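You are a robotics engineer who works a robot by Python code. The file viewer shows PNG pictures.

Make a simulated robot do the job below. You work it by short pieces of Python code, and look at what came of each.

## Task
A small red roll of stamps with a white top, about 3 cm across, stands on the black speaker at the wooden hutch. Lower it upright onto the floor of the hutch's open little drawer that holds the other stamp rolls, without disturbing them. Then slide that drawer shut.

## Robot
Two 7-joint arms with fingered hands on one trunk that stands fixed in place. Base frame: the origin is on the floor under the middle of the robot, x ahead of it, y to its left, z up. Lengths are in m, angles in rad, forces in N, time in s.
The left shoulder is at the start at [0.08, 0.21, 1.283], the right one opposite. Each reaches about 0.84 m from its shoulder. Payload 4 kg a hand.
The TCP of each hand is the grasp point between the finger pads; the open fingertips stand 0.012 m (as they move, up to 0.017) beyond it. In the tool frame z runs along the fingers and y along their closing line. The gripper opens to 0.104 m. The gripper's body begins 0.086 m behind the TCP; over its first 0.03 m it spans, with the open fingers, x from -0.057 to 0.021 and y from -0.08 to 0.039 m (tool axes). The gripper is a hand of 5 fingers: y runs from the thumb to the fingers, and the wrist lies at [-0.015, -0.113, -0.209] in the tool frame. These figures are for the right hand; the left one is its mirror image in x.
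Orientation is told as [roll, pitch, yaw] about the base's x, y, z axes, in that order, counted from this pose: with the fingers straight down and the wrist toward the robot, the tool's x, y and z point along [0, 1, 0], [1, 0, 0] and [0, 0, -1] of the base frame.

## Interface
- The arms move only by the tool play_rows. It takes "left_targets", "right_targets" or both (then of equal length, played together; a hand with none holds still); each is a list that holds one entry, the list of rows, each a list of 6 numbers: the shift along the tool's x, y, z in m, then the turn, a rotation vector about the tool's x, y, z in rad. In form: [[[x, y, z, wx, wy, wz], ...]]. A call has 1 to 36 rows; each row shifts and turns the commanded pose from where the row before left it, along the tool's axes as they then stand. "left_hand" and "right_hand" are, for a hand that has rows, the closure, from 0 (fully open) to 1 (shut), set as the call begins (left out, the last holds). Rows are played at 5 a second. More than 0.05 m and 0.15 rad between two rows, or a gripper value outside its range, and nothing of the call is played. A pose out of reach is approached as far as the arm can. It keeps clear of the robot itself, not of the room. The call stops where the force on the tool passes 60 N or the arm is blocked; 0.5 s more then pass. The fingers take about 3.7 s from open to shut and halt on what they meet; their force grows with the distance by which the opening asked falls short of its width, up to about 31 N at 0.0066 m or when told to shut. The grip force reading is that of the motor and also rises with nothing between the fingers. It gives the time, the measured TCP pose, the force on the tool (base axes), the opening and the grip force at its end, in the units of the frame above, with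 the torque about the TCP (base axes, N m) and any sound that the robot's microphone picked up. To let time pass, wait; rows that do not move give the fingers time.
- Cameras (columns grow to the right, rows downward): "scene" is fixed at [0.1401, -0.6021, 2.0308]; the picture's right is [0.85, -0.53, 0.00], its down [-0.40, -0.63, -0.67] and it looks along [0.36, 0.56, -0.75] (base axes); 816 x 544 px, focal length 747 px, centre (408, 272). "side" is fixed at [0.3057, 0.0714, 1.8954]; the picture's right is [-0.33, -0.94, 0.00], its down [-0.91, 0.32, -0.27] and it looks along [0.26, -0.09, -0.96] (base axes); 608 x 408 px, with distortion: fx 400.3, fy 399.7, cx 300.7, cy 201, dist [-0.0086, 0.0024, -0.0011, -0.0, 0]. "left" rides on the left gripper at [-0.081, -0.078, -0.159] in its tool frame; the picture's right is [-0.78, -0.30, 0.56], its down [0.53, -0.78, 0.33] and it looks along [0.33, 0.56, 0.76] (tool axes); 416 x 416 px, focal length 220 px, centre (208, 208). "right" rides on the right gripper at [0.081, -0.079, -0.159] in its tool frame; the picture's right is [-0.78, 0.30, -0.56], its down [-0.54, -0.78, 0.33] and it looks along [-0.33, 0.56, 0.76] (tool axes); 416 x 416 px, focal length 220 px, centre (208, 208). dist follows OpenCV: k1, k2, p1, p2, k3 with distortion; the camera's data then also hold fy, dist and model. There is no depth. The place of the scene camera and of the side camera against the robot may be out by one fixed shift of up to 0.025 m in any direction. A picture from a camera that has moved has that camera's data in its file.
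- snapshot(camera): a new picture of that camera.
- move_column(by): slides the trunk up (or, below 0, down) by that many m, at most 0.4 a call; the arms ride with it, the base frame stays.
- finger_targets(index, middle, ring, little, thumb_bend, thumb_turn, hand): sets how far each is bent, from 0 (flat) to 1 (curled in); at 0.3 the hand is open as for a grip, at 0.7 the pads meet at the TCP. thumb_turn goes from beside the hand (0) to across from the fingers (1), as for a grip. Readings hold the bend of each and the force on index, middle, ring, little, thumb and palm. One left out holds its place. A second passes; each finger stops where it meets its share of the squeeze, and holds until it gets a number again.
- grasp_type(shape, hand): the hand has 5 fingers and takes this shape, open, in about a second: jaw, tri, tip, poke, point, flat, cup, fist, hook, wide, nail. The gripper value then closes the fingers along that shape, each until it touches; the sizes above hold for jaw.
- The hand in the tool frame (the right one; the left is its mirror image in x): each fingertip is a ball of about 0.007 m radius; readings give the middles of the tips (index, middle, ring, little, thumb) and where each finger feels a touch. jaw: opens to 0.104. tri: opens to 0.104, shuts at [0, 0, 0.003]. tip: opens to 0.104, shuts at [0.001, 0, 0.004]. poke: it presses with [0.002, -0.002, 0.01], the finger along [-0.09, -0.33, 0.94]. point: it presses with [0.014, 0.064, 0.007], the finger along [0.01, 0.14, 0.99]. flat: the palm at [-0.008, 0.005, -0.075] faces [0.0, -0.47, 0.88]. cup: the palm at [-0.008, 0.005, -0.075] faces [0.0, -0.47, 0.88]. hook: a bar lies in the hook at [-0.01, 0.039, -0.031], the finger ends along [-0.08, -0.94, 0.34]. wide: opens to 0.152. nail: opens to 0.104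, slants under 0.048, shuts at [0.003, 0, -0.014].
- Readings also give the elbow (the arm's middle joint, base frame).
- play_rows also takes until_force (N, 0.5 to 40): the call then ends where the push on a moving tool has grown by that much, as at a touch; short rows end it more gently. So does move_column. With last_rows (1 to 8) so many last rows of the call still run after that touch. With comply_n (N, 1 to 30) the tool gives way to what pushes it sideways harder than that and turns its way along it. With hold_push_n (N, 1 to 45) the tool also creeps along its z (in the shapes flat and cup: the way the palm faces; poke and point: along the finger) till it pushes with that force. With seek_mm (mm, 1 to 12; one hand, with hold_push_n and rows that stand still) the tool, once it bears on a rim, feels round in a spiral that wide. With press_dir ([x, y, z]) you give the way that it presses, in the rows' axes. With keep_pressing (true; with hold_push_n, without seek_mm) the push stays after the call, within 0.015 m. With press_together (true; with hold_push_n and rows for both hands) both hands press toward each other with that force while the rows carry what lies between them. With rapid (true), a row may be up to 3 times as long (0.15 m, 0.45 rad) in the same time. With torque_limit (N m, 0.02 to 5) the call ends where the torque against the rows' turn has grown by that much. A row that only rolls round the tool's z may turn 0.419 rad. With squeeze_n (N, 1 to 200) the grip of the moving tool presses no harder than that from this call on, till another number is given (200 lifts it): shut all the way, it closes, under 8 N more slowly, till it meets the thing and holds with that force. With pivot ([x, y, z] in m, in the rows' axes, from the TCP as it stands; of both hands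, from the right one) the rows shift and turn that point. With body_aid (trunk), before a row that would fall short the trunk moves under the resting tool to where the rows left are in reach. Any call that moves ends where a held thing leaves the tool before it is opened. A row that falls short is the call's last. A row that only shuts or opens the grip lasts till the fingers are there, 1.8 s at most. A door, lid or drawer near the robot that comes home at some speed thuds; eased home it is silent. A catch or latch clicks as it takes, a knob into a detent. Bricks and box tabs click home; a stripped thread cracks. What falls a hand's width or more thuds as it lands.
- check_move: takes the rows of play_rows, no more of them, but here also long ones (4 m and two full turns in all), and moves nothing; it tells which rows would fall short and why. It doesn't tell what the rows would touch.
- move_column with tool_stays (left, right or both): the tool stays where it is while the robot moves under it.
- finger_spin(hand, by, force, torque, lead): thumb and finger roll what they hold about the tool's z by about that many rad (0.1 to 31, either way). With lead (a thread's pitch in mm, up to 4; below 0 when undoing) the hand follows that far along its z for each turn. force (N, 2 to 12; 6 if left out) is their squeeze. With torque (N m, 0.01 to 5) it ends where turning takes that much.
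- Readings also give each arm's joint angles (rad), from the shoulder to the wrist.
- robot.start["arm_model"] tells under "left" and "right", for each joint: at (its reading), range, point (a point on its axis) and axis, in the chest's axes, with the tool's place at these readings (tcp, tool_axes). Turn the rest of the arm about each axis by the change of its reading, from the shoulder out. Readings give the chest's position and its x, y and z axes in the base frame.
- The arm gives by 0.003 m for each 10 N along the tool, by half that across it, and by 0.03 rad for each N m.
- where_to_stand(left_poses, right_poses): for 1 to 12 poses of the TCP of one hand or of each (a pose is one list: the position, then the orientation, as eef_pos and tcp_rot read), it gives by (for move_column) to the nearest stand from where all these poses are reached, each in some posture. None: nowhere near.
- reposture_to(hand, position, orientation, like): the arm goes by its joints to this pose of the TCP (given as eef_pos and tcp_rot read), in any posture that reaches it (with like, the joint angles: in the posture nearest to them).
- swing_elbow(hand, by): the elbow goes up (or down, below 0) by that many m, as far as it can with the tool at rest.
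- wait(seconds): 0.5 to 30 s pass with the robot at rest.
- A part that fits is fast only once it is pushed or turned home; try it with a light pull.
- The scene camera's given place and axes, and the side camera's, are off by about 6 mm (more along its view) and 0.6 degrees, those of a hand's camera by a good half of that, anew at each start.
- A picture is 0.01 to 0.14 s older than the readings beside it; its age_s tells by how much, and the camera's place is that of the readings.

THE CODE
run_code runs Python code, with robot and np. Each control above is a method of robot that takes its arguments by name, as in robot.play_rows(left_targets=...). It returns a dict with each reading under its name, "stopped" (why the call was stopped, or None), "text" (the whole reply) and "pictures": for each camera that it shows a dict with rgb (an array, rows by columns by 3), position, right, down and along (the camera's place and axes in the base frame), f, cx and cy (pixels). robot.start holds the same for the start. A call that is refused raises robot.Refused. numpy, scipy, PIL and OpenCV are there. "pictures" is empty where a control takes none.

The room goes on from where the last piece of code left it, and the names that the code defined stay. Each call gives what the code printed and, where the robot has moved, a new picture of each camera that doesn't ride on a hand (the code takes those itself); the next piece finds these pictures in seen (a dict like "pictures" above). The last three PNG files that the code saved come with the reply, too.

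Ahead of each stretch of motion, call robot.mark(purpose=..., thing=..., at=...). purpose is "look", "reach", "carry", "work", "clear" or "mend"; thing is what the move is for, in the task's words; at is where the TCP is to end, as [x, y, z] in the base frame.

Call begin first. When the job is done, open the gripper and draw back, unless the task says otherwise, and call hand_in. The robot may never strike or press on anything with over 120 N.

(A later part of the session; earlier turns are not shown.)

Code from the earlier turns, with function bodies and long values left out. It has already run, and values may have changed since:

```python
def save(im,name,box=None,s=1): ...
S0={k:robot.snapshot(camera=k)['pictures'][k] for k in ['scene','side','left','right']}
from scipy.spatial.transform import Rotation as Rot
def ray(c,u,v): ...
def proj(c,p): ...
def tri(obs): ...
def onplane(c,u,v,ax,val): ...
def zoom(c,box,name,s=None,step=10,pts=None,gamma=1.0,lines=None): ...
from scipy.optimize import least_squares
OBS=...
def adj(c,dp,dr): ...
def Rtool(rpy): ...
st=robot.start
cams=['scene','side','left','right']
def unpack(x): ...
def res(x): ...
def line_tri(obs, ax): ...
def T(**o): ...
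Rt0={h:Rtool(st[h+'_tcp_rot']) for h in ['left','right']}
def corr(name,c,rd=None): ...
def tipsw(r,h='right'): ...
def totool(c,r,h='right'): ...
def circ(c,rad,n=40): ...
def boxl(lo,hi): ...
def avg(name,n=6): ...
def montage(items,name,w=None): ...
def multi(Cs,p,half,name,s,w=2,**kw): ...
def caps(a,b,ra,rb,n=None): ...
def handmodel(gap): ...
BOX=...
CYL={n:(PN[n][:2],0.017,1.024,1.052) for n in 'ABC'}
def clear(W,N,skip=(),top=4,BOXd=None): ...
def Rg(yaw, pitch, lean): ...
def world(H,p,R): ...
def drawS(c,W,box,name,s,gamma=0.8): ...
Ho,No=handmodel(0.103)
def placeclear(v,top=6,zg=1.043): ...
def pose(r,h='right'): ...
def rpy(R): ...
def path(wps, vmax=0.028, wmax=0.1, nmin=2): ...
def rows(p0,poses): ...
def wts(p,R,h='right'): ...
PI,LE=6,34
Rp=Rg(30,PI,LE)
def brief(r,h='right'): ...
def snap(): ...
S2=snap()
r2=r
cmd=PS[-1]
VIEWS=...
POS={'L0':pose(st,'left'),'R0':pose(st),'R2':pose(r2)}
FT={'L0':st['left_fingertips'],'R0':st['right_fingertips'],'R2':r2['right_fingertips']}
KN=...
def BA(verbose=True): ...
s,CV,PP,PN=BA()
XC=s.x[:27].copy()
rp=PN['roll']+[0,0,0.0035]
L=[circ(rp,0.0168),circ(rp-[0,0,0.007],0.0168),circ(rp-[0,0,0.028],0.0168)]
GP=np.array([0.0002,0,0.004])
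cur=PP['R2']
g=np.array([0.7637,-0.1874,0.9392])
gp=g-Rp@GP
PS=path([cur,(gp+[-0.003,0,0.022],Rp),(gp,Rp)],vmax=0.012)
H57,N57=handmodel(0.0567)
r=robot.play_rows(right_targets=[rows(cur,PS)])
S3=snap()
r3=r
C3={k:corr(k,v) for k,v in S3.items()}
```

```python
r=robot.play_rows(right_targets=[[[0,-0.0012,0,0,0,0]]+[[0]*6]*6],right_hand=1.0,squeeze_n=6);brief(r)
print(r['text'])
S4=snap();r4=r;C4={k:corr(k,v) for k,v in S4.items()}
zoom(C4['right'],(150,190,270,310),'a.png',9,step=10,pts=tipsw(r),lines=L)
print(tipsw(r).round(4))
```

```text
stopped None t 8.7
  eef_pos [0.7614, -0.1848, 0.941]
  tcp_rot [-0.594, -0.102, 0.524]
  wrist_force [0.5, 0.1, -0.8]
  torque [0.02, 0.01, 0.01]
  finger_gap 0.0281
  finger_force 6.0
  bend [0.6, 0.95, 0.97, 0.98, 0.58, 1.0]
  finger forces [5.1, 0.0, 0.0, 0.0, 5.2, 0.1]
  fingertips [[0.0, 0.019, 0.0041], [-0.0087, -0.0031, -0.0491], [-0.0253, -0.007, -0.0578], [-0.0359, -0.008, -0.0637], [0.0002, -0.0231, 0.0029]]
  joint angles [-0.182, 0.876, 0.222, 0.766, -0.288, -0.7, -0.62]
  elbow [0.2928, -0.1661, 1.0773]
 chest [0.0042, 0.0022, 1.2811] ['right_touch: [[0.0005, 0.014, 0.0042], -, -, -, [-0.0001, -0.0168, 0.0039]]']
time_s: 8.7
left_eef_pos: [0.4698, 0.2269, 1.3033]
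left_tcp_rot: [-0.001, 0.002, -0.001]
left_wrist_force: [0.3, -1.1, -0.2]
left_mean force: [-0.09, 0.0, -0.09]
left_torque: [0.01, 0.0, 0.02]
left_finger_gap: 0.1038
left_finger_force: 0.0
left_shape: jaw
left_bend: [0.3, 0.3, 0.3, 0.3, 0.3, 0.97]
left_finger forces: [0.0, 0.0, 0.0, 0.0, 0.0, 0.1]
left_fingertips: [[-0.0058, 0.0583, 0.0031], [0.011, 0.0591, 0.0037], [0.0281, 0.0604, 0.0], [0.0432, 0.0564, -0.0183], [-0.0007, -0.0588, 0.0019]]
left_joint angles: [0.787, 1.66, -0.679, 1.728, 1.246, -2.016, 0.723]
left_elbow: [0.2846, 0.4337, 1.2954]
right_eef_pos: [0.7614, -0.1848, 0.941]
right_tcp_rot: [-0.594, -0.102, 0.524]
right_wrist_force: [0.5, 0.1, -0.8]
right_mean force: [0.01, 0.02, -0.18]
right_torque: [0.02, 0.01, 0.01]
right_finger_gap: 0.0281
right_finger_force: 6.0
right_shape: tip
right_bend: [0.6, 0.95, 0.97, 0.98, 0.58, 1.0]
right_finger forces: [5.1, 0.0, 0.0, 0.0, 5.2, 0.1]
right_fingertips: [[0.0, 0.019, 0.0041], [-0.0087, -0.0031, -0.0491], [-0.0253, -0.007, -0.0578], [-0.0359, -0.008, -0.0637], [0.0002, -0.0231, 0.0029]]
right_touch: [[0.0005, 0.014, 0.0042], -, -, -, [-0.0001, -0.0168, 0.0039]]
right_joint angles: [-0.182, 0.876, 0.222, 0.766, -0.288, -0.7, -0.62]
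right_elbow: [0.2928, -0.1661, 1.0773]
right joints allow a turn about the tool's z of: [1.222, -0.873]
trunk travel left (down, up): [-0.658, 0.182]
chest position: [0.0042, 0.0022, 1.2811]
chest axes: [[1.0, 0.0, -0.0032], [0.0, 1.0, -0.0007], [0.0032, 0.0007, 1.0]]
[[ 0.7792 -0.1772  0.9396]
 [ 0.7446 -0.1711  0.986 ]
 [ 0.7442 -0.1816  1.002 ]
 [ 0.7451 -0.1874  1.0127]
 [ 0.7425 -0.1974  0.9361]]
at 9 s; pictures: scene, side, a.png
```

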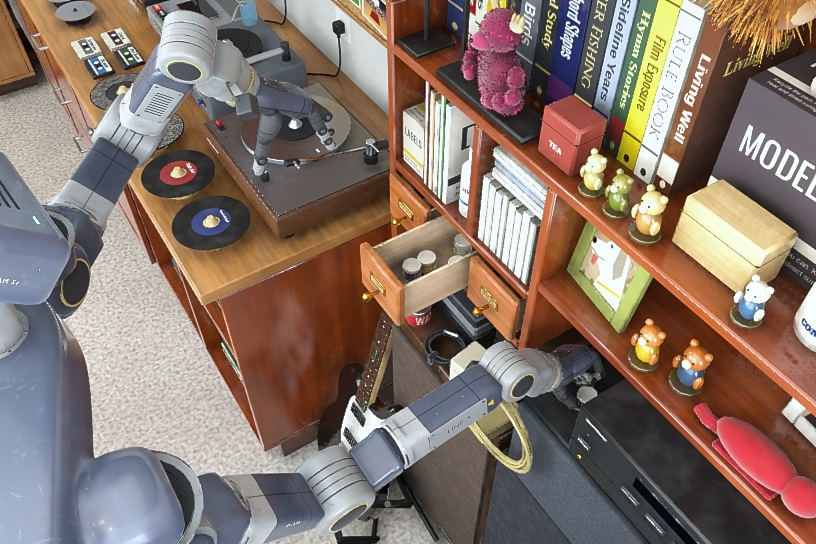

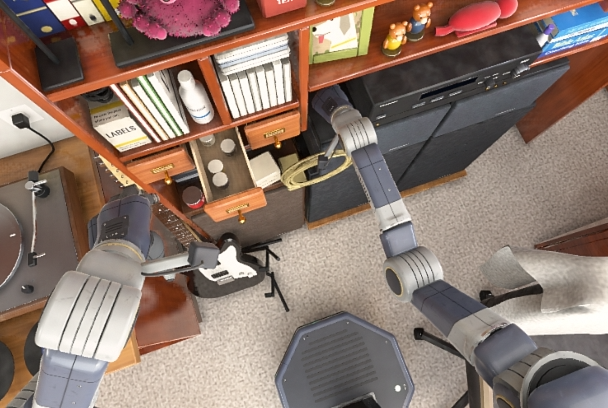

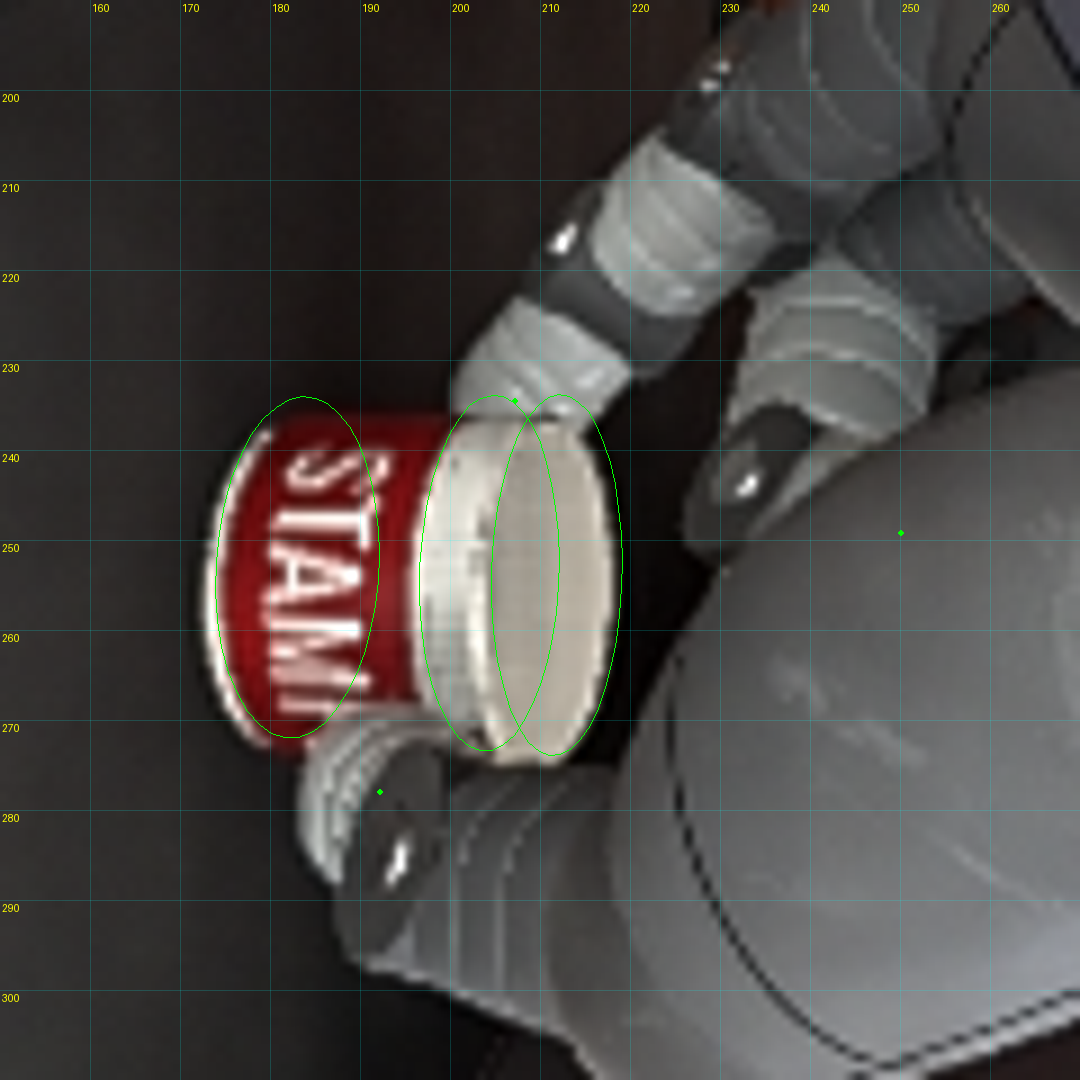

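```python
CYL.pop('red',None)
cur=(np.mean([np.array(r4['right_eef_pos']),np.array(r3['right_eef_pos'])+Rp@[0,-0.0012,0],gp+Rp@[0,-0.0012,0]],0),Rp)
print(cur[0])
GP=np.array([0.0002,-0.0014,0.004]);UP=Rp.T@[0,0,1]
Hh,Nh=handmodel(0.030)
e1=np.cross(UP,[0,1,0]);e1/=np.linalg.norm(e1);e2=np.cross(UP,e1)
RS=np.array([np.r_[GP+UP*h+0.0135*(np.cos(a)*e1+np.sin(a)*e2),0.003] for h in [-0.0155,-0.004,0.007] for a in np.linspace(0,6.283,16,endpoint=False)])
Hh=np.vstack([Hh,RS]);Nh=np.r_[Nh,['roll']*len(RS)]
Rq=Rg(6,PI,LE);hov=np.array([0.628,0.100,1.128])-Rq@GP
PS=path([cur,(cur[0]+[-0.006,0,0.035],Rp),(np.array([0.70,-0.184,1.025]),Rp),(np.array([0.625,-0.15,1.095]),Rg(27,PI,LE)),(np.array([0.605,-0.05,1.15]),Rg(18,PI,LE)),(np.array([0.62,0.06,1.155]),Rg(8,PI,LE)),(hov,Rq)],vmax=0.03)
curL=pose(r4,'left');Lp=(np.array([0.42,0.43,1.32]),Rg(0,15,0))
PL=path([curL,Lp],vmax=0.022);print(len(PS),len(PL));PL+=[PL[-1]]*(len(PS)-len(PL))
HL=Ho*[-1,1,1,1]
for (p,R),(q,Q) in zip(PS,PL):
    W=world(Hh,p,R);WL=world(HL,q,Q);d=(np.linalg.norm(W[:,None,:3]-WL[None,:,:3],axis=2)-W[:,None,3]-WL[None,:,3]).min()
    print(p.round(3),clear(W,Nh,top=2),round(d,3),np.degrees(np.arccos((R@UP)[2].clip(-1,1))).round(1))
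print(robot.check_move(right_targets=[rows(cur,PS)],left_targets=[rows(curL,PL)])['text'])
```

```text
[ 0.76199571 -0.18559303  0.94181945]
23 13
[ 0.762 -0.186  0.945] [(0.0013, 'spk', 'roll'), (0.024, 'div', 'idx')] 0.373 0.0
[ 0.761 -0.186  0.956] [(0.0116, 'spk', 'roll'), (0.024, 'div', 'idx')] 0.38 0.0
[ 0.758 -0.186  0.971] [(0.024, 'div', 'idx'), (0.0266, 'spk', 'roll')] 0.391 0.0
[ 0.75  -0.186  0.987] [(0.0239, 'div', 'idx'), (0.0293, 'shelf', 'flange')] 0.405 0.0
[ 0.732 -0.185  1.002] [(0.0235, 'div', 'idx'), (0.0299, 'shelf', 'palm')] 0.417 0.0
[ 0.708 -0.184  1.018] [(0.0225, 'shelf', 'palm'), (0.0228, 'div', 'idx')] 0.429 0.0
[ 0.687 -0.182  1.036] [(0.0129, 'shelf', 'palm'), (0.0234, 'div', 'idx')] 0.437 0.0
[ 0.665 -0.176  1.054] [(0.0124, 'shelf', 'lit'), (0.032, 'div', 'idx')] 0.437 0.0
[ 0.644 -0.167  1.072] [(0.0265, 'shelf', 'lit'), (0.0413, 'pict', 'lit')] 0.43 0.0
[ 0.629 -0.155  1.089] [(0.0367, 'shelf', 'lit'), (0.0501, 'div', 'idx')] 0.425 0.0
[ 0.621 -0.141  1.104] [(0.0414, 'shelf', 'ring'), (0.0511, 'div', 'mid')] 0.418 0.0
[ 0.614 -0.121  1.12 ] [(0.0469, 'shelf', 'ring'), (0.0494, 'div', 'mid')] 0.399 0.0
[ 0.609 -0.095  1.135] [(0.0491, 'cubR', 'idxtip'), (0.0507, 'cubTop', 'mid')] 0.369 0.0
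[ 0.606 -0.069  1.146] [(0.0532, 'cubTop', 'mid'), (0.0539, 'cubR', 'idxtip')] 0.336 0.0
[ 0.605 -0.043  1.151] [(0.0532, 'cubTop', 'mid'), (0.0567, 'cubR', 'idxtip')] 0.308 0.0
[ 0.607 -0.016  1.152] [(0.0503, 'cubTop', 'mid'), (0.056, 'cubR', 'idxtip')] 0.281 0.0
[0.611 0.011 1.154] [(0.0457, 'cubTop', 'mid'), (0.0538, 'cubR', 'idxtip')] 0.256 0.0
[0.616 0.038 1.155] [(0.0389, 'dR', 'roll'), (0.0405, 'cubTop', 'mid')] 0.232 0.0
[0.62  0.06  1.155] [(0.0349, 'dR', 'roll'), (0.036, 'cubTop', 'mid')] 0.209 0.0
[0.623 0.078 1.149] [(0.0291, 'dR', 'roll'), (0.0324, 'cubTop', 'mid')] 0.194 0.0
[0.626 0.091 1.14 ] [(0.0202, 'dR', 'roll'), (0.0295, 'cubTop', 'mid')] 0.183 0.0
[0.628 0.099 1.134] [(0.0171, 'dR', 'roll'), (0.0276, 'cubTop', 'mid')] 0.176 0.0
[0.629 0.102 1.132] [(0.0172, 'dR', 'roll'), (0.0269, 'cubTop', 'mid')] 0.173 0.0
every row is in reach
left fingertips at the last pose, as now bent (base frame): [[0.475, 0.422, 1.333], [0.476, 0.439, 1.333], [0.476, 0.456, 1.337], [0.468, 0.471, 1.355], [0.362, 0.428, 1.304]]
right fingertips at the last pose, as now bent (base frame): [[0.647, 0.103, 1.13], [0.617, 0.123, 1.178], [0.613, 0.114, 1.193], [0.611, 0.108, 1.204], [0.605, 0.099, 1.127]]
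at 9 s; pictures: scene, side
```

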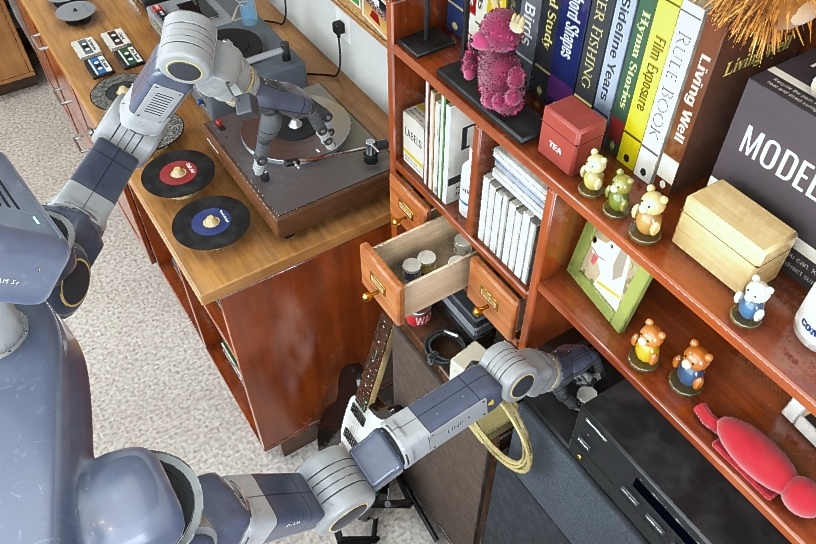

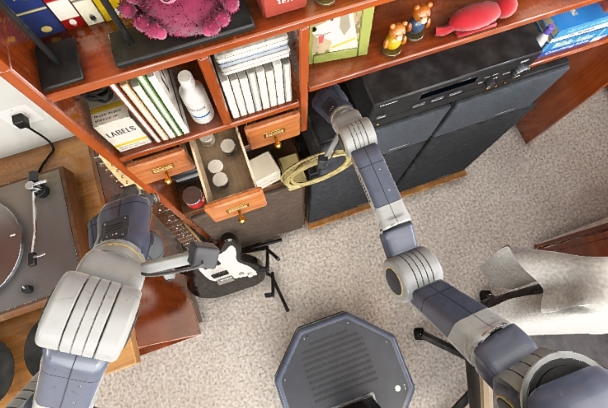

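```python
PS=path([cur,(cur[0]+[-0.008,0,0.03],Rp),(np.array([0.70,-0.185,1.003]),Rp),(np.array([0.622,-0.16,1.065]),Rg(28,PI,LE)),(np.array([0.603,-0.06,1.14]),Rg(19,PI,LE)),(np.array([0.618,0.055,1.152]),Rg(9,PI,LE)),(hov,Rq)],vmax=0.027)
Lp=(np.array([0.43,0.40,1.31]),Rg(0,12,0))
PL=path([curL,Lp],vmax=0.016);print(len(PS),len(PL));PL+=[PL[-1]]*(len(PS)-len(PL))
print(min(clear(world(Hh,p,R),Nh,top=1,skip=('spk','dR')) for p,R in PS))
chk=robot.check_move(right_targets=[rows(cur,PS)],left_targets=[rows(curL,PL)])['text'];assert chk.startswith('every row'),chk
robot.mark(purpose='carry',thing='red roll of stamps',at=[0.63,0.10,1.043])
r=robot.play_rows(right_targets=[rows(cur,PS)],left_targets=[rows(curL,PL)]);brief(r);print(hov,rpy(Rq))
S5=snap();r5=r;C5={k:corr(k,v) for k,v in S5.items()}
def drawerlines():
    L=boxl([0.563,0.0737,1.023],[0.76,0.171,1.096])+boxl([0.546,0.060,1.017],[0.563,0.185,1.105])
    for n in 'ABC': L+=[circ(PN[n]+[0,0,0.002],0.0162),circ(PN[n]-[0,0,0.026],0.0162)]
    return L
def rolllines(r):
    p,R=pose(r);return [[p+R@(GP+UP*h+0.0162*(np.cos(a)*e1+np.sin(a)*e2)) for a in np.linspace(0,6.283,40)] for h in (-0.0185,0.0095)]
zoom(C5['right'],(0,0,416,416),'a.png',3,step=0,pts=tipsw(r),lines=drawerlines()+rolllines(r),gamma=0.8)
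multi([C5[k] for k in cams[:3]],[0.62,0.12,1.10],65,'b.png',5,step=0,lines=drawerlines()+rolllines(r),pts=tipsw(r))
```

```text
25 15
[(0.0235, 'div', 'idx')]
stopped None t 15.0
  eef_pos [0.6291, 0.1047, 1.1326]
  tcp_rot [-0.593, -0.107, 0.104]
  wrist_force [0.4, -0.2, 0.1]
  torque [0.03, -0.03, 0.03]
  finger_gap 0.0285
  finger_force 6.2
  bend [0.6, 1.0, 1.0, 1.0, 0.58, 1.0]
  finger forces [5.5, 0.1, 0.0, 0.0, 5.4, 0.1]
  fingertips [[0.0, 0.019, 0.0041], [-0.009, -0.0015, -0.0588], [-0.0255, -0.0056, -0.0662], [-0.0372, -0.0047, -0.0707], [0.0004, -0.0224, 0.0021]]
  joint angles [-0.782, 1.337, -0.009, 0.538, -0.867, -1.517, 0.391]
  elbow [0.2847, -0.0077, 1.1934]
 chest [0.0031, 0.002, 1.2844] ['right_touch: [[-0.0006, 0.015, 0.0038], -, -, -, [-0.0017, -0.0181, 0.0039]]']
[0.62881187 0.1021677  1.13155555] [-0.59341195 -0.10471976  0.10471976]
at 15 s; pictures: scene, side, a.png, b.png
```

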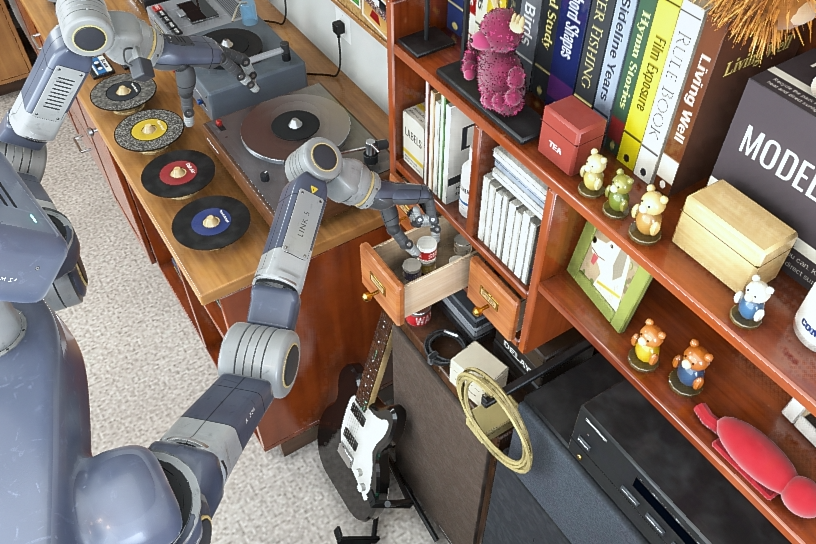

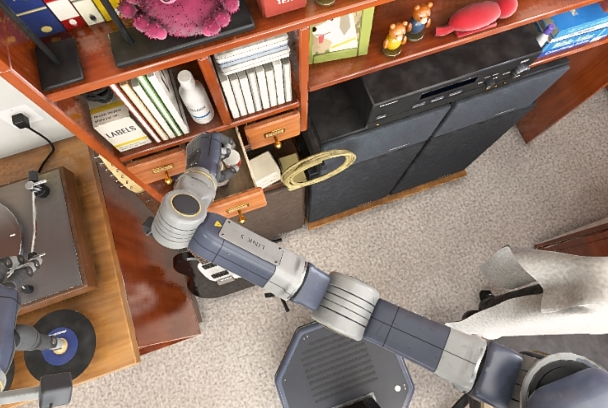

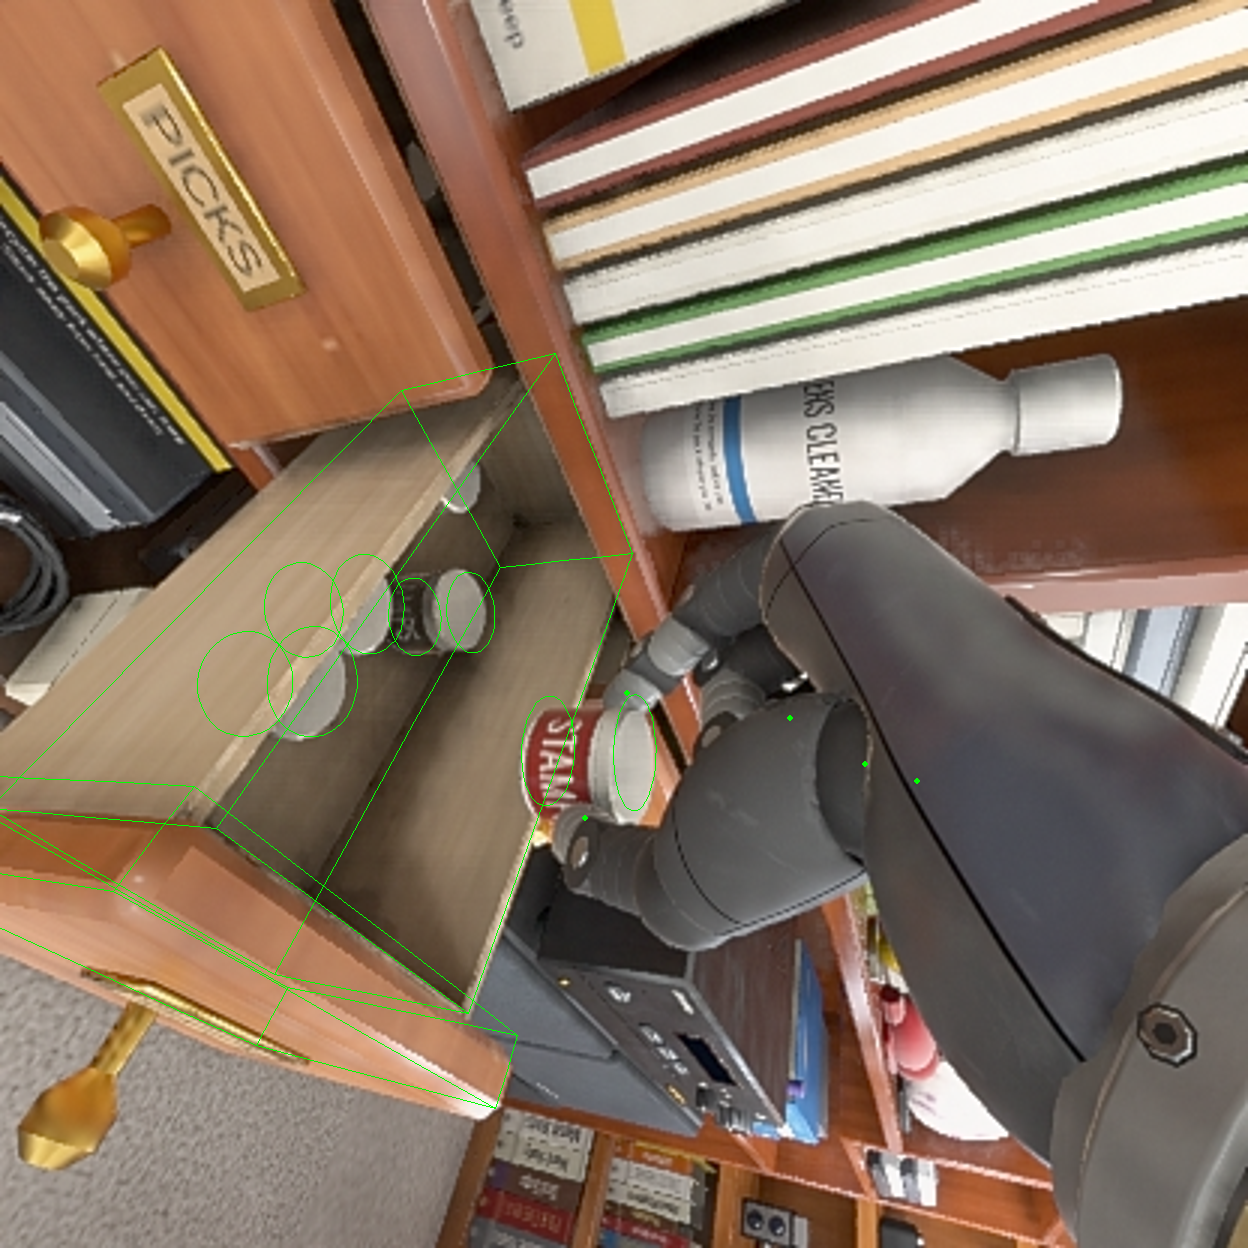

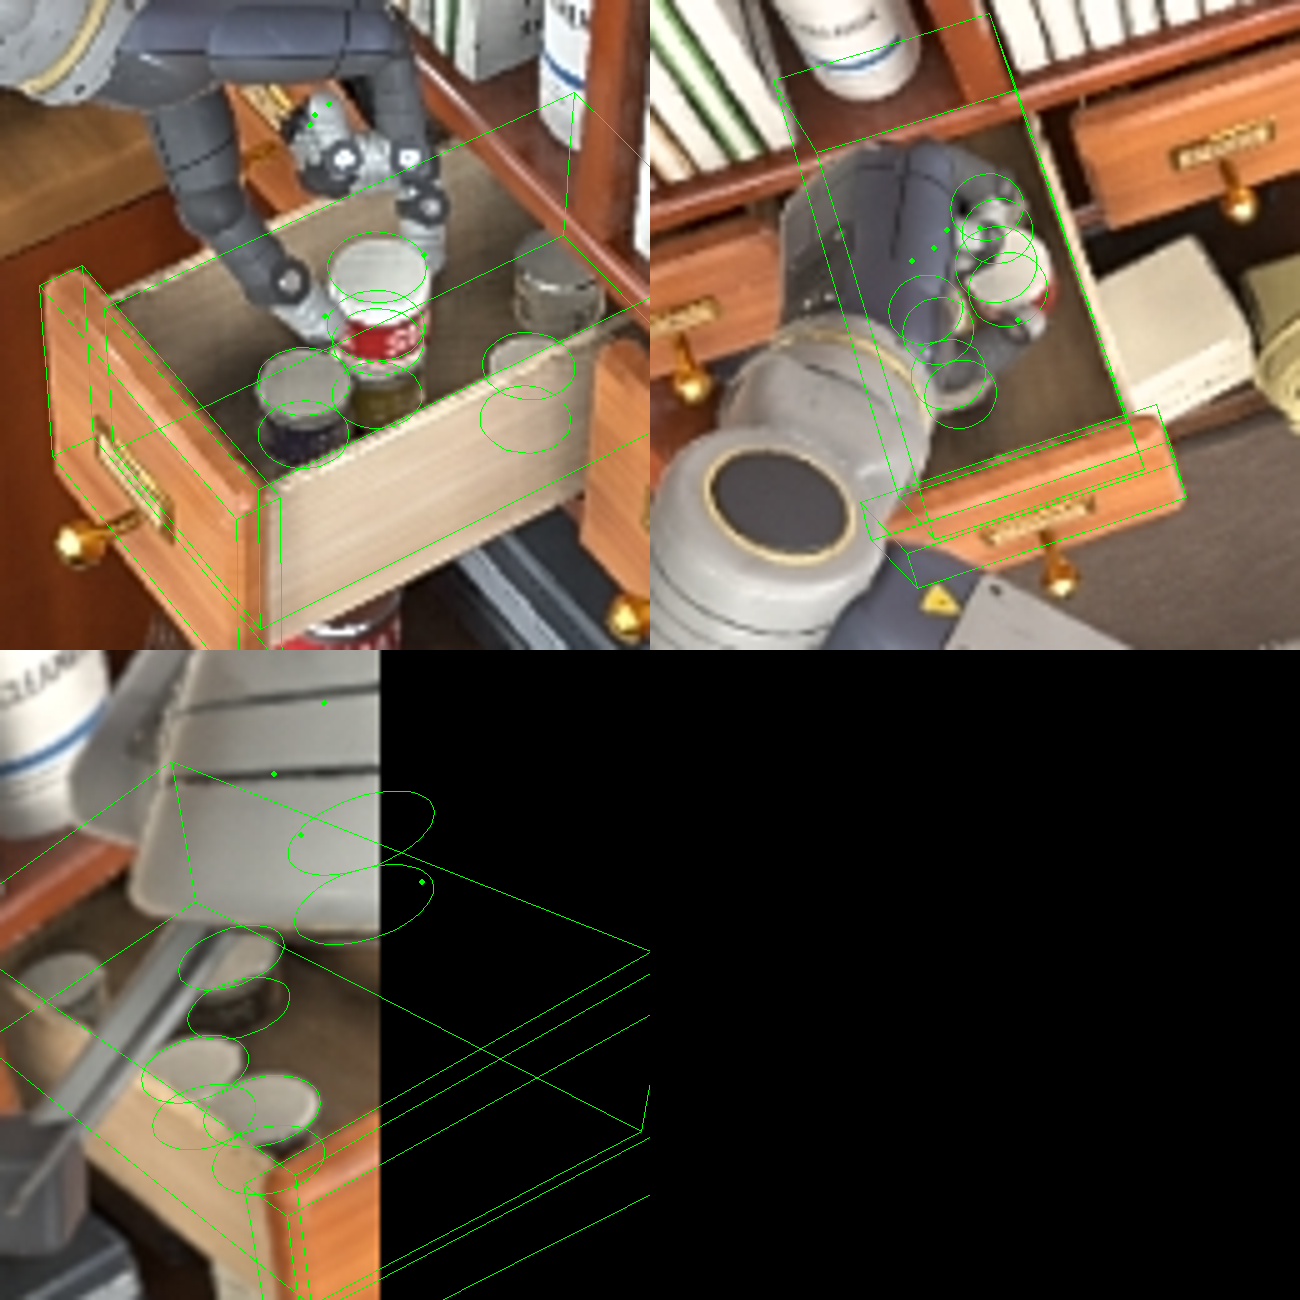

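```python
zoom(S5['scene'],(355,165,475,300),'a.png',9,gamma=0.8)
zoom(S5['side'],(170,120,270,220),'b.png',11,gamma=0.8)
zoom(S5['right'],(50,140,230,350),'c.png',6,gamma=0.7)
```

```text
at 15 s; pictures: a.png, b.png, c.png
```

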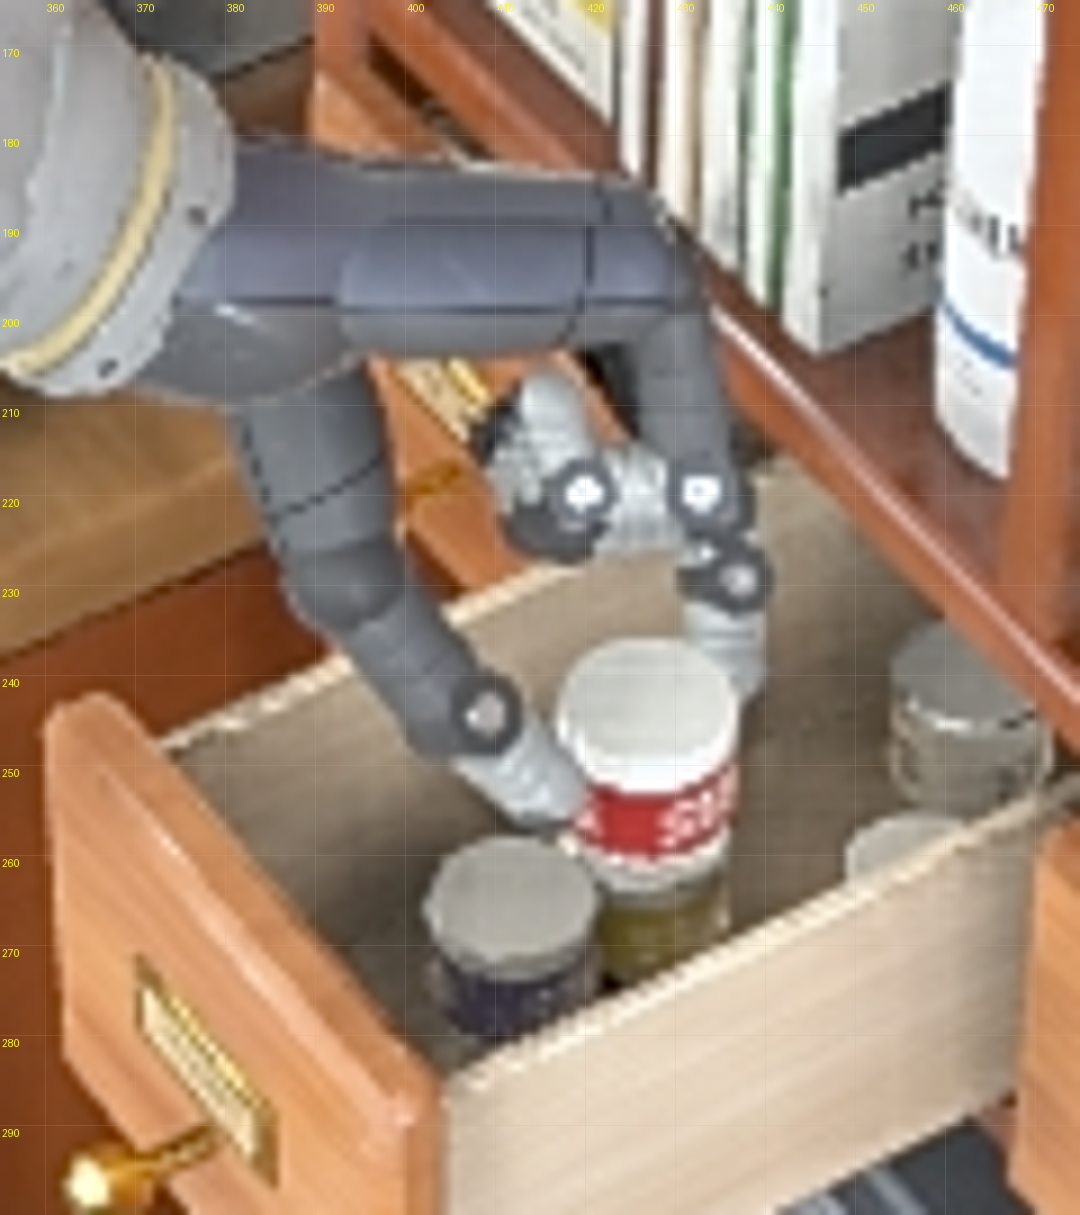

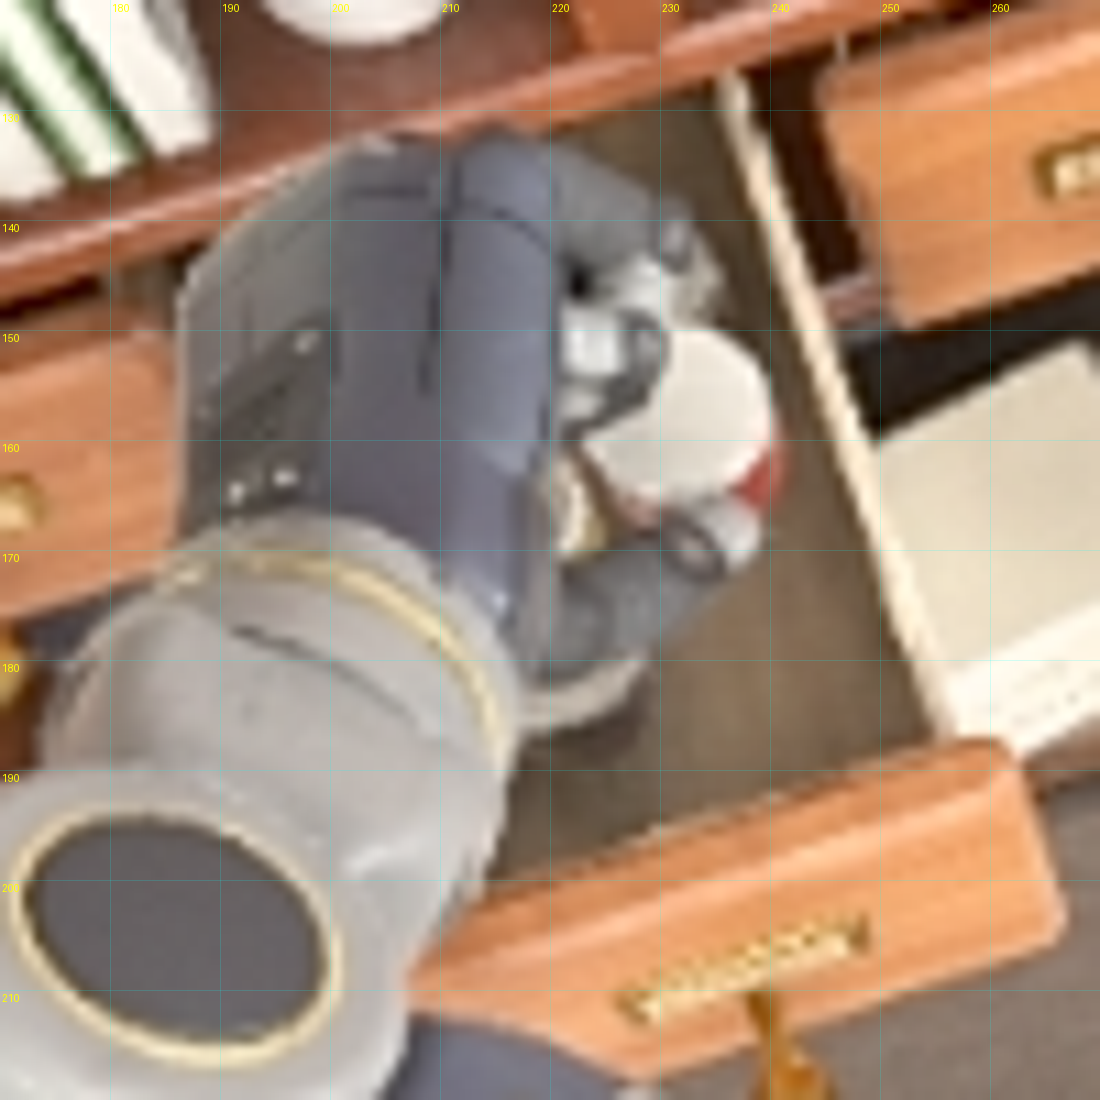

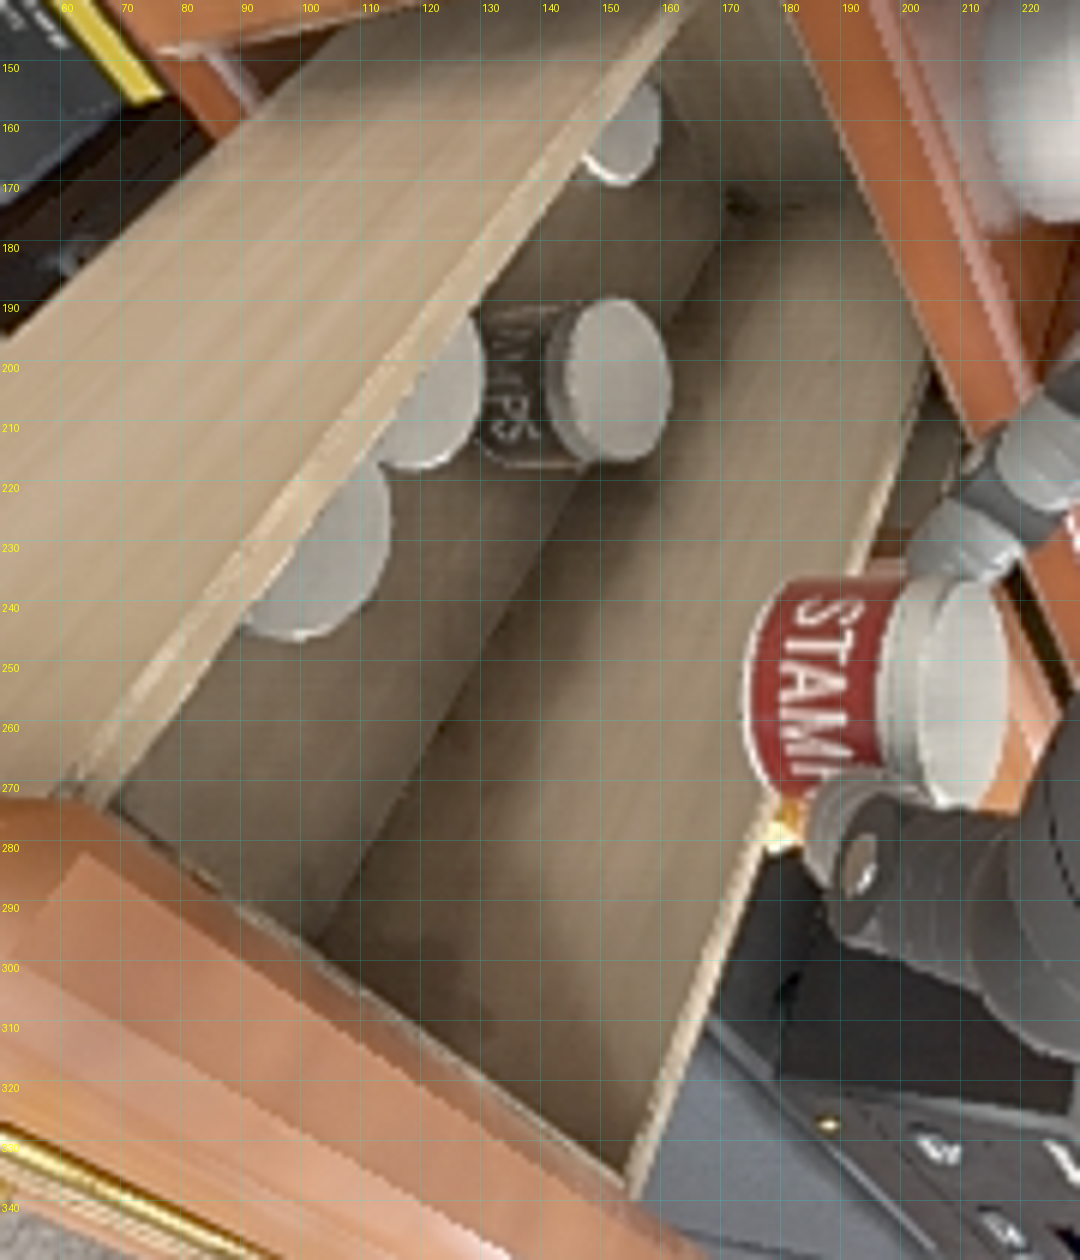

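```python
VIEWS['right5']=('right',S5['right'],'R5');POS['R5']=pose(r5);FT['R5']=r5['right_fingertips']
VIEWS['right3']=('right',S3['right'],'R3');POS['R3']=pose(r3);FT['R3']=r3['right_fingertips'];OBS['roll']['right3']=(205.8,254.6)
OBS['knob']['right5']=(23,374);OBS['C']['right5']=(152.5,203.2);OBS['A']['right5']=(100,228.5);OBS['B']['right5']=(119.3,202);OBS['ampK']['right5']=(188,327.5)
OBS['knobL']={'right5':(29,82),'scene':(396.2,221.7),'left':(240.5,203.8),'side':(168,181)}
OBS['held']={'right5':(210.7,255.3),'scene':(427,244),'side':(231.8,157.6)}
KN+=[('scene','R5',4,(415.5,253)),('side','R5',4,(235.5,168)),('right5','R5',0,(207.5,233.5)),('scene','R5',GP+UP*0.0095,(427,244)),('side','R5',GP+UP*0.0095,(231.8,157.6)),('scene','R5',3,(416,209.5))]
s,CV,PP,PN=BA();XC=s.x[:27].copy()
print(PP['R5'][0],hov,'held in tool',(PP['R5'][1].T@(PN['held']-PP['R5'][0])).round(4),(GP+UP*0.0095).round(4))
sc,sd,lf,r5c=CV['scene'],CV['side'],CV['left'],CV['right5']
print('L wall top mid',line_tri([(sc,[(375,247.5),(420,226)]),(sd,[(192,150),(207,198)]),(lf,[(253,160),(284,208)]),(r5c,[(76.5,260),(150,159)])],0))
print('R wall top mid',line_tri([(sc,[(407,284.5),(440,268.5),(460,258.7)]),(sd,[(237,129),(254,184)]),(r5c,[(156,336),(176,281),(197.5,223)])],0))
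print('L inner',[onplane(r5c,*uv,2,1.095).round(4) for uv in [(70,271),(90,244),(147,165.5)]])
print('R inner',[onplane(r5c,*uv,2,1.095).round(4) for uv in [(154,337),(174.5,281),(196.5,223)]],[onplane(sd,*uv,2,1.095).round(4) for uv in [(235.7,130),(253.7,185)]])
print('floor',[onplane(r5c,*uv,1,0.0735).round(4) for uv in [(104,296),(146,222),(170,180)]])
print('front inner',[onplane(r5c,*uv,2,1.095).round(4) for uv in [(70,275),(110,304),(154,336)]])
print('front top back',line_tri([(sc,[(373,248),(403,284)]),(sd,[(212,200.5),(256,187)]),(r5c,[(70,277),(150,337)])],1))
p5,R5=PP['R5']
def tt(**o): 
    p,e=tri([(CV[c],*uv) for c,uv in o.items()]);return (R5.T@(p-p5)).round(4),p.round(4),e
print('lit PIP cap',tt(scene=(432.8,219.5),side=(231.3,142)));print('lit DIP cap',tt(scene=(419.8,219.7),side=(228.8,152)))
print('th IP cap',tt(scene=(409.2,244.3),side=(233.2,169.5)),'th MCP',tt(scene=(393,229.5),side=(221.5,177)))
```

```text
43.02488563611675 223 [-0.0005 -0.0042 -0.0117]
[[ 0.0023 -0.0003 -0.0005  0.006   0.0028 -0.0086]
 [-0.0024 -0.0003 -0.0011  0.0028  0.0075  0.0004]
 [ 0.0077  0.0007 -0.0019  0.003  -0.0034  0.0051]
 [ 0.0044 -0.0027 -0.001  -0.0017 -0.0018  0.0025]
 [-0.0001  0.0009  0.      0.0003 -0.0002  0.0006]
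 [ 0.      0.0002 -0.0001  0.      0.0006  0.0005]
 [-0.0007 -0.0004 -0.0001 -0.      0.0001 -0.0002]
 [ 0.0006 -0.0007  0.0001 -0.0001 -0.001   0.0004]
 [ 0.     -0.      0.0001 -0.      0.      0.    ]]
roll [ 0.7644 -0.1871  0.9443] [('scene', [-0.1, 0.2]), ('side', [-0.1, 0.1]), ('right', [-0.1, 0.1]), ('left', [-0.5, -0.2]), ('right2', [0.0, 0.2]), ('right3', [0.1, -0.0])]
knob [0.5214 0.1235 1.0456] [('scene', [0.0, 0.0]), ('side', [0.0, 0.5]), ('left', [0.0, 0.4]), ('right5', [0.2, -0.1])]
knobP [ 0.6604 -0.0045  1.0458] [('side', [0.1, 0.4]), ('left', [0.0, 0.1]), ('right', [-0.0, 0.1]), ('scene', [0.4, -0.3])]
A [0.6238 0.1418 1.0476] [('scene', [-0.3, 0.4]), ('side', [-0.1, 0.4]), ('left', [0.4, 0.3]), ('right5', [0.3, -0.4])]
B [0.6564 0.1428 1.0487] [('scene', [-0.1, 0.2]), ('side', [-0.0, 0.4]), ('left', [0.1, -0.2]), ('right5', [0.1, -0.2])]
C [0.6966 0.1031 1.0456] [('side', [-0.1, -0.2]), ('left', [0.1, 0.2]), ('right5', [0.1, -0.0])]
ampTL [ 0.6749 -0.2419  1.0607] [('scene', [-0.2, 0.4]), ('side', [0.2, 0.6]), ('right', [0.4, -1.0])]
ampK [ 0.6711 -0.2694  0.9501] [('scene', [-0.0, 0.1]), ('side', [-0.3, 0.0]), ('right', [0.1, -0.3]), ('right2', [-0.2, 0.2]), ('right5', [0.4, -0.3])]
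ampBL [ 0.6786 -0.2429  0.9344] [('scene', [1.4, -0.7]), ('side', [0.3, 0.2]), ('right', [-1.3, 1.0])]
logo1 [ 0.6732 -0.2578  1.0478] [('scene', [-0.3, 0.3]), ('side', [0.1, -0.3]), ('right', [0.0, -0.3])]
logo2 [ 0.674  -0.302   1.0457] [('scene', [-0.1, 0.1]), ('side', [-0.1, -0.1]), ('right', [0.1, -0.0])]
labP [ 0.6827 -0.0046  1.0657] [('side', [-0.0, -0.4]), ('left', [-0.0, 0.1]), ('right', [0.2, 0.2]), ('scene', [-0.5, -0.3])]
lab [0.5437 0.1227 1.0656] [('scene', [-0.2, 0.1]), ('side', [0.1, -0.1]), ('left', [-0.1, -0.2])]
divB [ 0.7005 -0.0815  0.9872] [('side', [0.7, -0.5]), ('right', [-0.4, 0.2]), ('left', [-0.3, -0.1])]
knobL [0.6598 0.251  1.0463] [('right5', [-0.0, -0.1]), ('scene', [-0.4, 0.2]), ('left', [0.4, -0.5]), ('side', [0.0, -0.2])]
held [0.6269 0.099  1.1371] [('right5', [-0.1, 0.2]), ('scene', [0.0, -0.1]), ('side', [-0.2, -0.3])]
[('scene', 'L0', [0.1, 0.4]), ('scene', 'L0', [1.0, -0.2]), ('scene', 'R0', [-1.8, 0.3]), ('scene', 'R0', [0.1, -0.1]), ('scene', 'R0', [1.3, 0.0]), ('side', 'R0', [0.2, -0.1]), ('side', 'R0', [-0.4, 0.1]), ('side', 'L0', [0.5, 1.1]), ('side', 'L0', [0.9, -1.0]), ('right', 'R0', [-0.7, -0.2]), ('right', 'R0', [-0.1, -0.2]), ('right', 'R0', [-0.0, 0.6]), ('left', 'L0', [0.1, 0.7]), ('left', 'L0', [0.1, -0.2]), ('left', 'L0', [-0.3, -1.1]), ('right2', 'R2', [-1.3, 1.6]), ('right2', 'R2', [-0.3, 1.6]), ('scene', 'R2', [-0.1, 0.7]), ('scene', 'R5', [1.2, -1.6]), ('side', 'R5', [-1.3, -0.4]), ('right5', 'R5', [1.2, -1.7]), ('scene', 'R5', [0.1, -2.3]), ('side', 'R5', [-2.0, -1.0]), ('scene', 'R5', [1.4, -0.3])]
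[0.62974142 0.10403258 1.13270898] [0.62881187 0.1021677  1.13155555] held in tool [-0.0066 -0.0029 -0.0013] [-0.0051 -0.0004 -0.0038]
L wall top mid (array([0.1743, 1.0962]), array([ 0.0009, -0.0005, -0.0007,  0.0004, -0.0012,  0.0008,  0.0005,
       -0.0002]))
R wall top mid (array([0.0727, 1.0959]), array([-0.0001,  0.0001,  0.    ,  0.0015, -0.0015, -0.0005, -0.0002,
        0.0006]))
L inner [array([0.5664, 0.1721, 1.095 ]), array([0.5842, 0.172 , 1.095 ]), array([0.6642, 0.1724, 1.095 ])]
R inner [array([0.5647, 0.0744, 1.095 ]), array([0.6137, 0.0742, 1.095 ]), array([0.6898, 0.0722, 1.095 ])] [array([0.7023, 0.0745, 1.095 ]), array([0.5714, 0.0755, 1.095 ])]
floor [array([0.5921, 0.0735, 1.0196]), array([0.6939, 0.0735, 1.0195]), array([0.785 , 0.0735, 1.0198])]
front inner [array([0.5649, 0.1707, 1.095 ]), array([0.5651, 0.1349, 1.095 ]), array([0.5653, 0.0749, 1.095 ])]
front top back (array([0.5605, 1.1092]), array([-0.0001,  0.0007, -0.0025, -0.0005,  0.0008,  0.0017]))
lit PIP cap (array([-0.0506,  0.005 , -0.0468]), array([0.6292, 0.0881, 1.2   ]), [[-0.2, 0.1], [-0.1, -0.2]])
lit DIP cap (array([-0.0423, -0.0116, -0.0557]), array([0.6112, 0.0981, 1.2009]), [[-0.2, 0.1], [-0.0, -0.2]])
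th IP cap (array([-0.0102, -0.0324, -0.0196]), array([0.5951, 0.1029, 1.151 ]), [[0.2, -0.2], [0.0, 0.2]]) th MCP (array([-0.0023, -0.043 , -0.0532]), array([0.5794, 0.1267, 1.1732]), [[0.1, -0.1], [0.0, 0.1]])
at 15 s; pictures: none, as the robot has not moved
```

```python
def handmodel2(gap,off=-0.0017):
    S=[];N=[]
    def add(n,s): S.extend(s);N.extend([n]*len(s))
    y=gap/2+0.007
    m=np.array([0.012,0.028,-0.081]);t=np.array([0.0,y+off,0.004]);d=t-m
    p=m+d*0.53+[0,0.005,0];q=m+d*0.82+[0,0.003,0]
    add('idx',caps(m,p,.0115,.009)+caps(p,q,.0085,.008));add('idxtip',caps(q,t,.0075,.007))
    dy=(-y+off)+0.0224
    m=np.array([0.003,-0.029,-0.092]);p=np.array([0,-0.043+0.45*dy,-0.053]);q=np.array([0,-0.0324+0.8*dy,-0.0196]);t=np.array([0.0003,-0.0224+dy,0.0025])
    add('th',caps(m,p,.017,.0125)+caps(p,q,.011,.0100));add('thtip',caps(q,t,.009,.008))
    F={'mid':[(-0.009,0.030,-0.079),(-0.010,0.020,-0.030),(-0.009,-0.006,-0.038),(-0.009,-0.0015,-0.056)],
       'ring':[(-0.029,0.026,-0.079),(-0.027,0.016,-0.035),(-0.025,-0.009,-0.045),(-0.0255,-0.0056,-0.064)],
       'lit':[(-0.046,0.018,-0.078),(-0.043,0.010,-0.043),(-0.038,-0.010,-0.053),(-0.0372,-0.005,-0.069)]}
    for n,f in F.items(): add(n,caps(f[0],f[1],.012,.009)+caps(f[1],f[2],.0085,.008)+caps(f[2],f[3],.0075,.007))
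    for x,x2 in [(0.009,-0.003),(-0.009,-0.011),(-0.027,-0.019),(-0.043,-0.029)]:
        add('palm',caps((x,0.024 if x>-0.04 else 0.016,-0.083),(x2,-0.045,-0.122),.014,.022))
    add('heel',caps((-0.043,0.0,-0.09),(-0.038,-0.035,-0.112),.014,.016))
    add('flange',caps((-0.015,-0.060,-0.139),(-0.015,-0.085,-0.172),.033,.040))
    add('wrist',[np.array([-0.015,-0.113,-0.209,0.055])])
    add('cam',[np.array([0.0845,-0.083,-0.169,0.021])]+caps((0.07,-0.083,-0.169),(0.015,-0.08,-0.165),.010,.010))
    return np.array(S),np.array(N)
BOX.update({'dfront':([0.545,0.061,1.015],[0.565,0.186,1.107]),'dR':([0.562,0.070,1.015],[0.79,0.0748,1.0965]),'dL':([0.562,0.172,1.015],[0.79,0.177,1.0965]),'dfloor':([0.562,0.07,1.014],[0.79,0.175,1.020]),'knobL':([0.65,0.241,1.037],[0.68,0.261,1.056])})
CYL={n:(PN[n][:2],0.0165,1.02,1.049) for n in 'ABC'}
Hc,Nc=handmodel2(0.0285);Hr,Nr=handmodel2(0.040,0)
pnow=np.array([0.6288,0.1025,1.1315])
drawS(CV['scene'] | {'rgb':S5['scene']['rgb']},world(Hc,pnow,R5),(340,150,475,300),'a.png',8)
drawS(CV['side'] | {'rgb':S5['side']['rgb']},world(Hc,pnow,R5),(160,120,270,230),'b.png',10)
drawS(CV['right5'],world(Hc,*PP['R5']),(140,140,416,416),'c.png',4)
def pc(v,top=7):
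    x,y,yaw=v;R=Rg(yaw,PI,LE);p=np.array([x,y,1.0385])-R@GP
    c=clear(world(np.vstack([Hc,Hr]),p,R),np.r_[Nc,Nr],top=20,BOXd={k:BOX[k] for k in ['dfront','dR','dL','cubTop','cubR','cubL','knobL']})
    c+=[(round(float(np.hypot(x-PN[n][0],y-PN[n][1])-0.033),4),n,'roll') for n in 'ABC']+[(round(float(y-0.0748-0.0165),4),'dR','roll')]
    c.sort();return c[:top]
for yaw in [0,3,6,10]:
    b=max((pc([x,y,yaw]),round(x,4),round(y,4)) for x in np.arange(0.62,0.65,0.002) for y in np.arange(0.092,0.104,0.001));print(yaw,b)
```

```text
0 ([(0.0064, 'dL', 'idx'), (0.0068, 'dR', 'lit'), (0.0072, 'B', 'idx'), (0.0077, 'dR', 'roll'), (0.0081, 'dfront', 'th'), (0.009, 'C', 'idx'), (0.011, 'A', 'roll')], np.float64(0.634), np.float64(0.099))
3 ([(0.0062, 'dR', 'lit'), (0.0063, 'dL', 'idx'), (0.0067, 'dR', 'roll'), (0.0071, 'B', 'idx'), (0.0078, 'C', 'idxtip'), (0.0085, 'dfront', 'th'), (0.0125, 'A', 'roll')], np.float64(0.636), np.float64(0.098))
6 ([(0.0055, 'dR', 'lit'), (0.0057, 'dR', 'roll'), (0.0063, 'dL', 'idx'), (0.0068, 'B', 'idx'), (0.0071, 'dfront', 'th'), (0.0084, 'C', 'idxtip'), (0.0134, 'A', 'roll')], np.float64(0.636), np.float64(0.097))
10 ([(0.0055, 'dL', 'idx'), (0.0057, 'B', 'idx'), (0.0057, 'dR', 'roll'), (0.0059, 'dR', 'lit'), (0.0071, 'C', 'idxtip'), (0.0073, 'dfront', 'th'), (0.014, 'A', 'roll')], np.float64(0.638), np.float64(0.097))
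at 15 s; pictures: a.png, b.png, c.png
```

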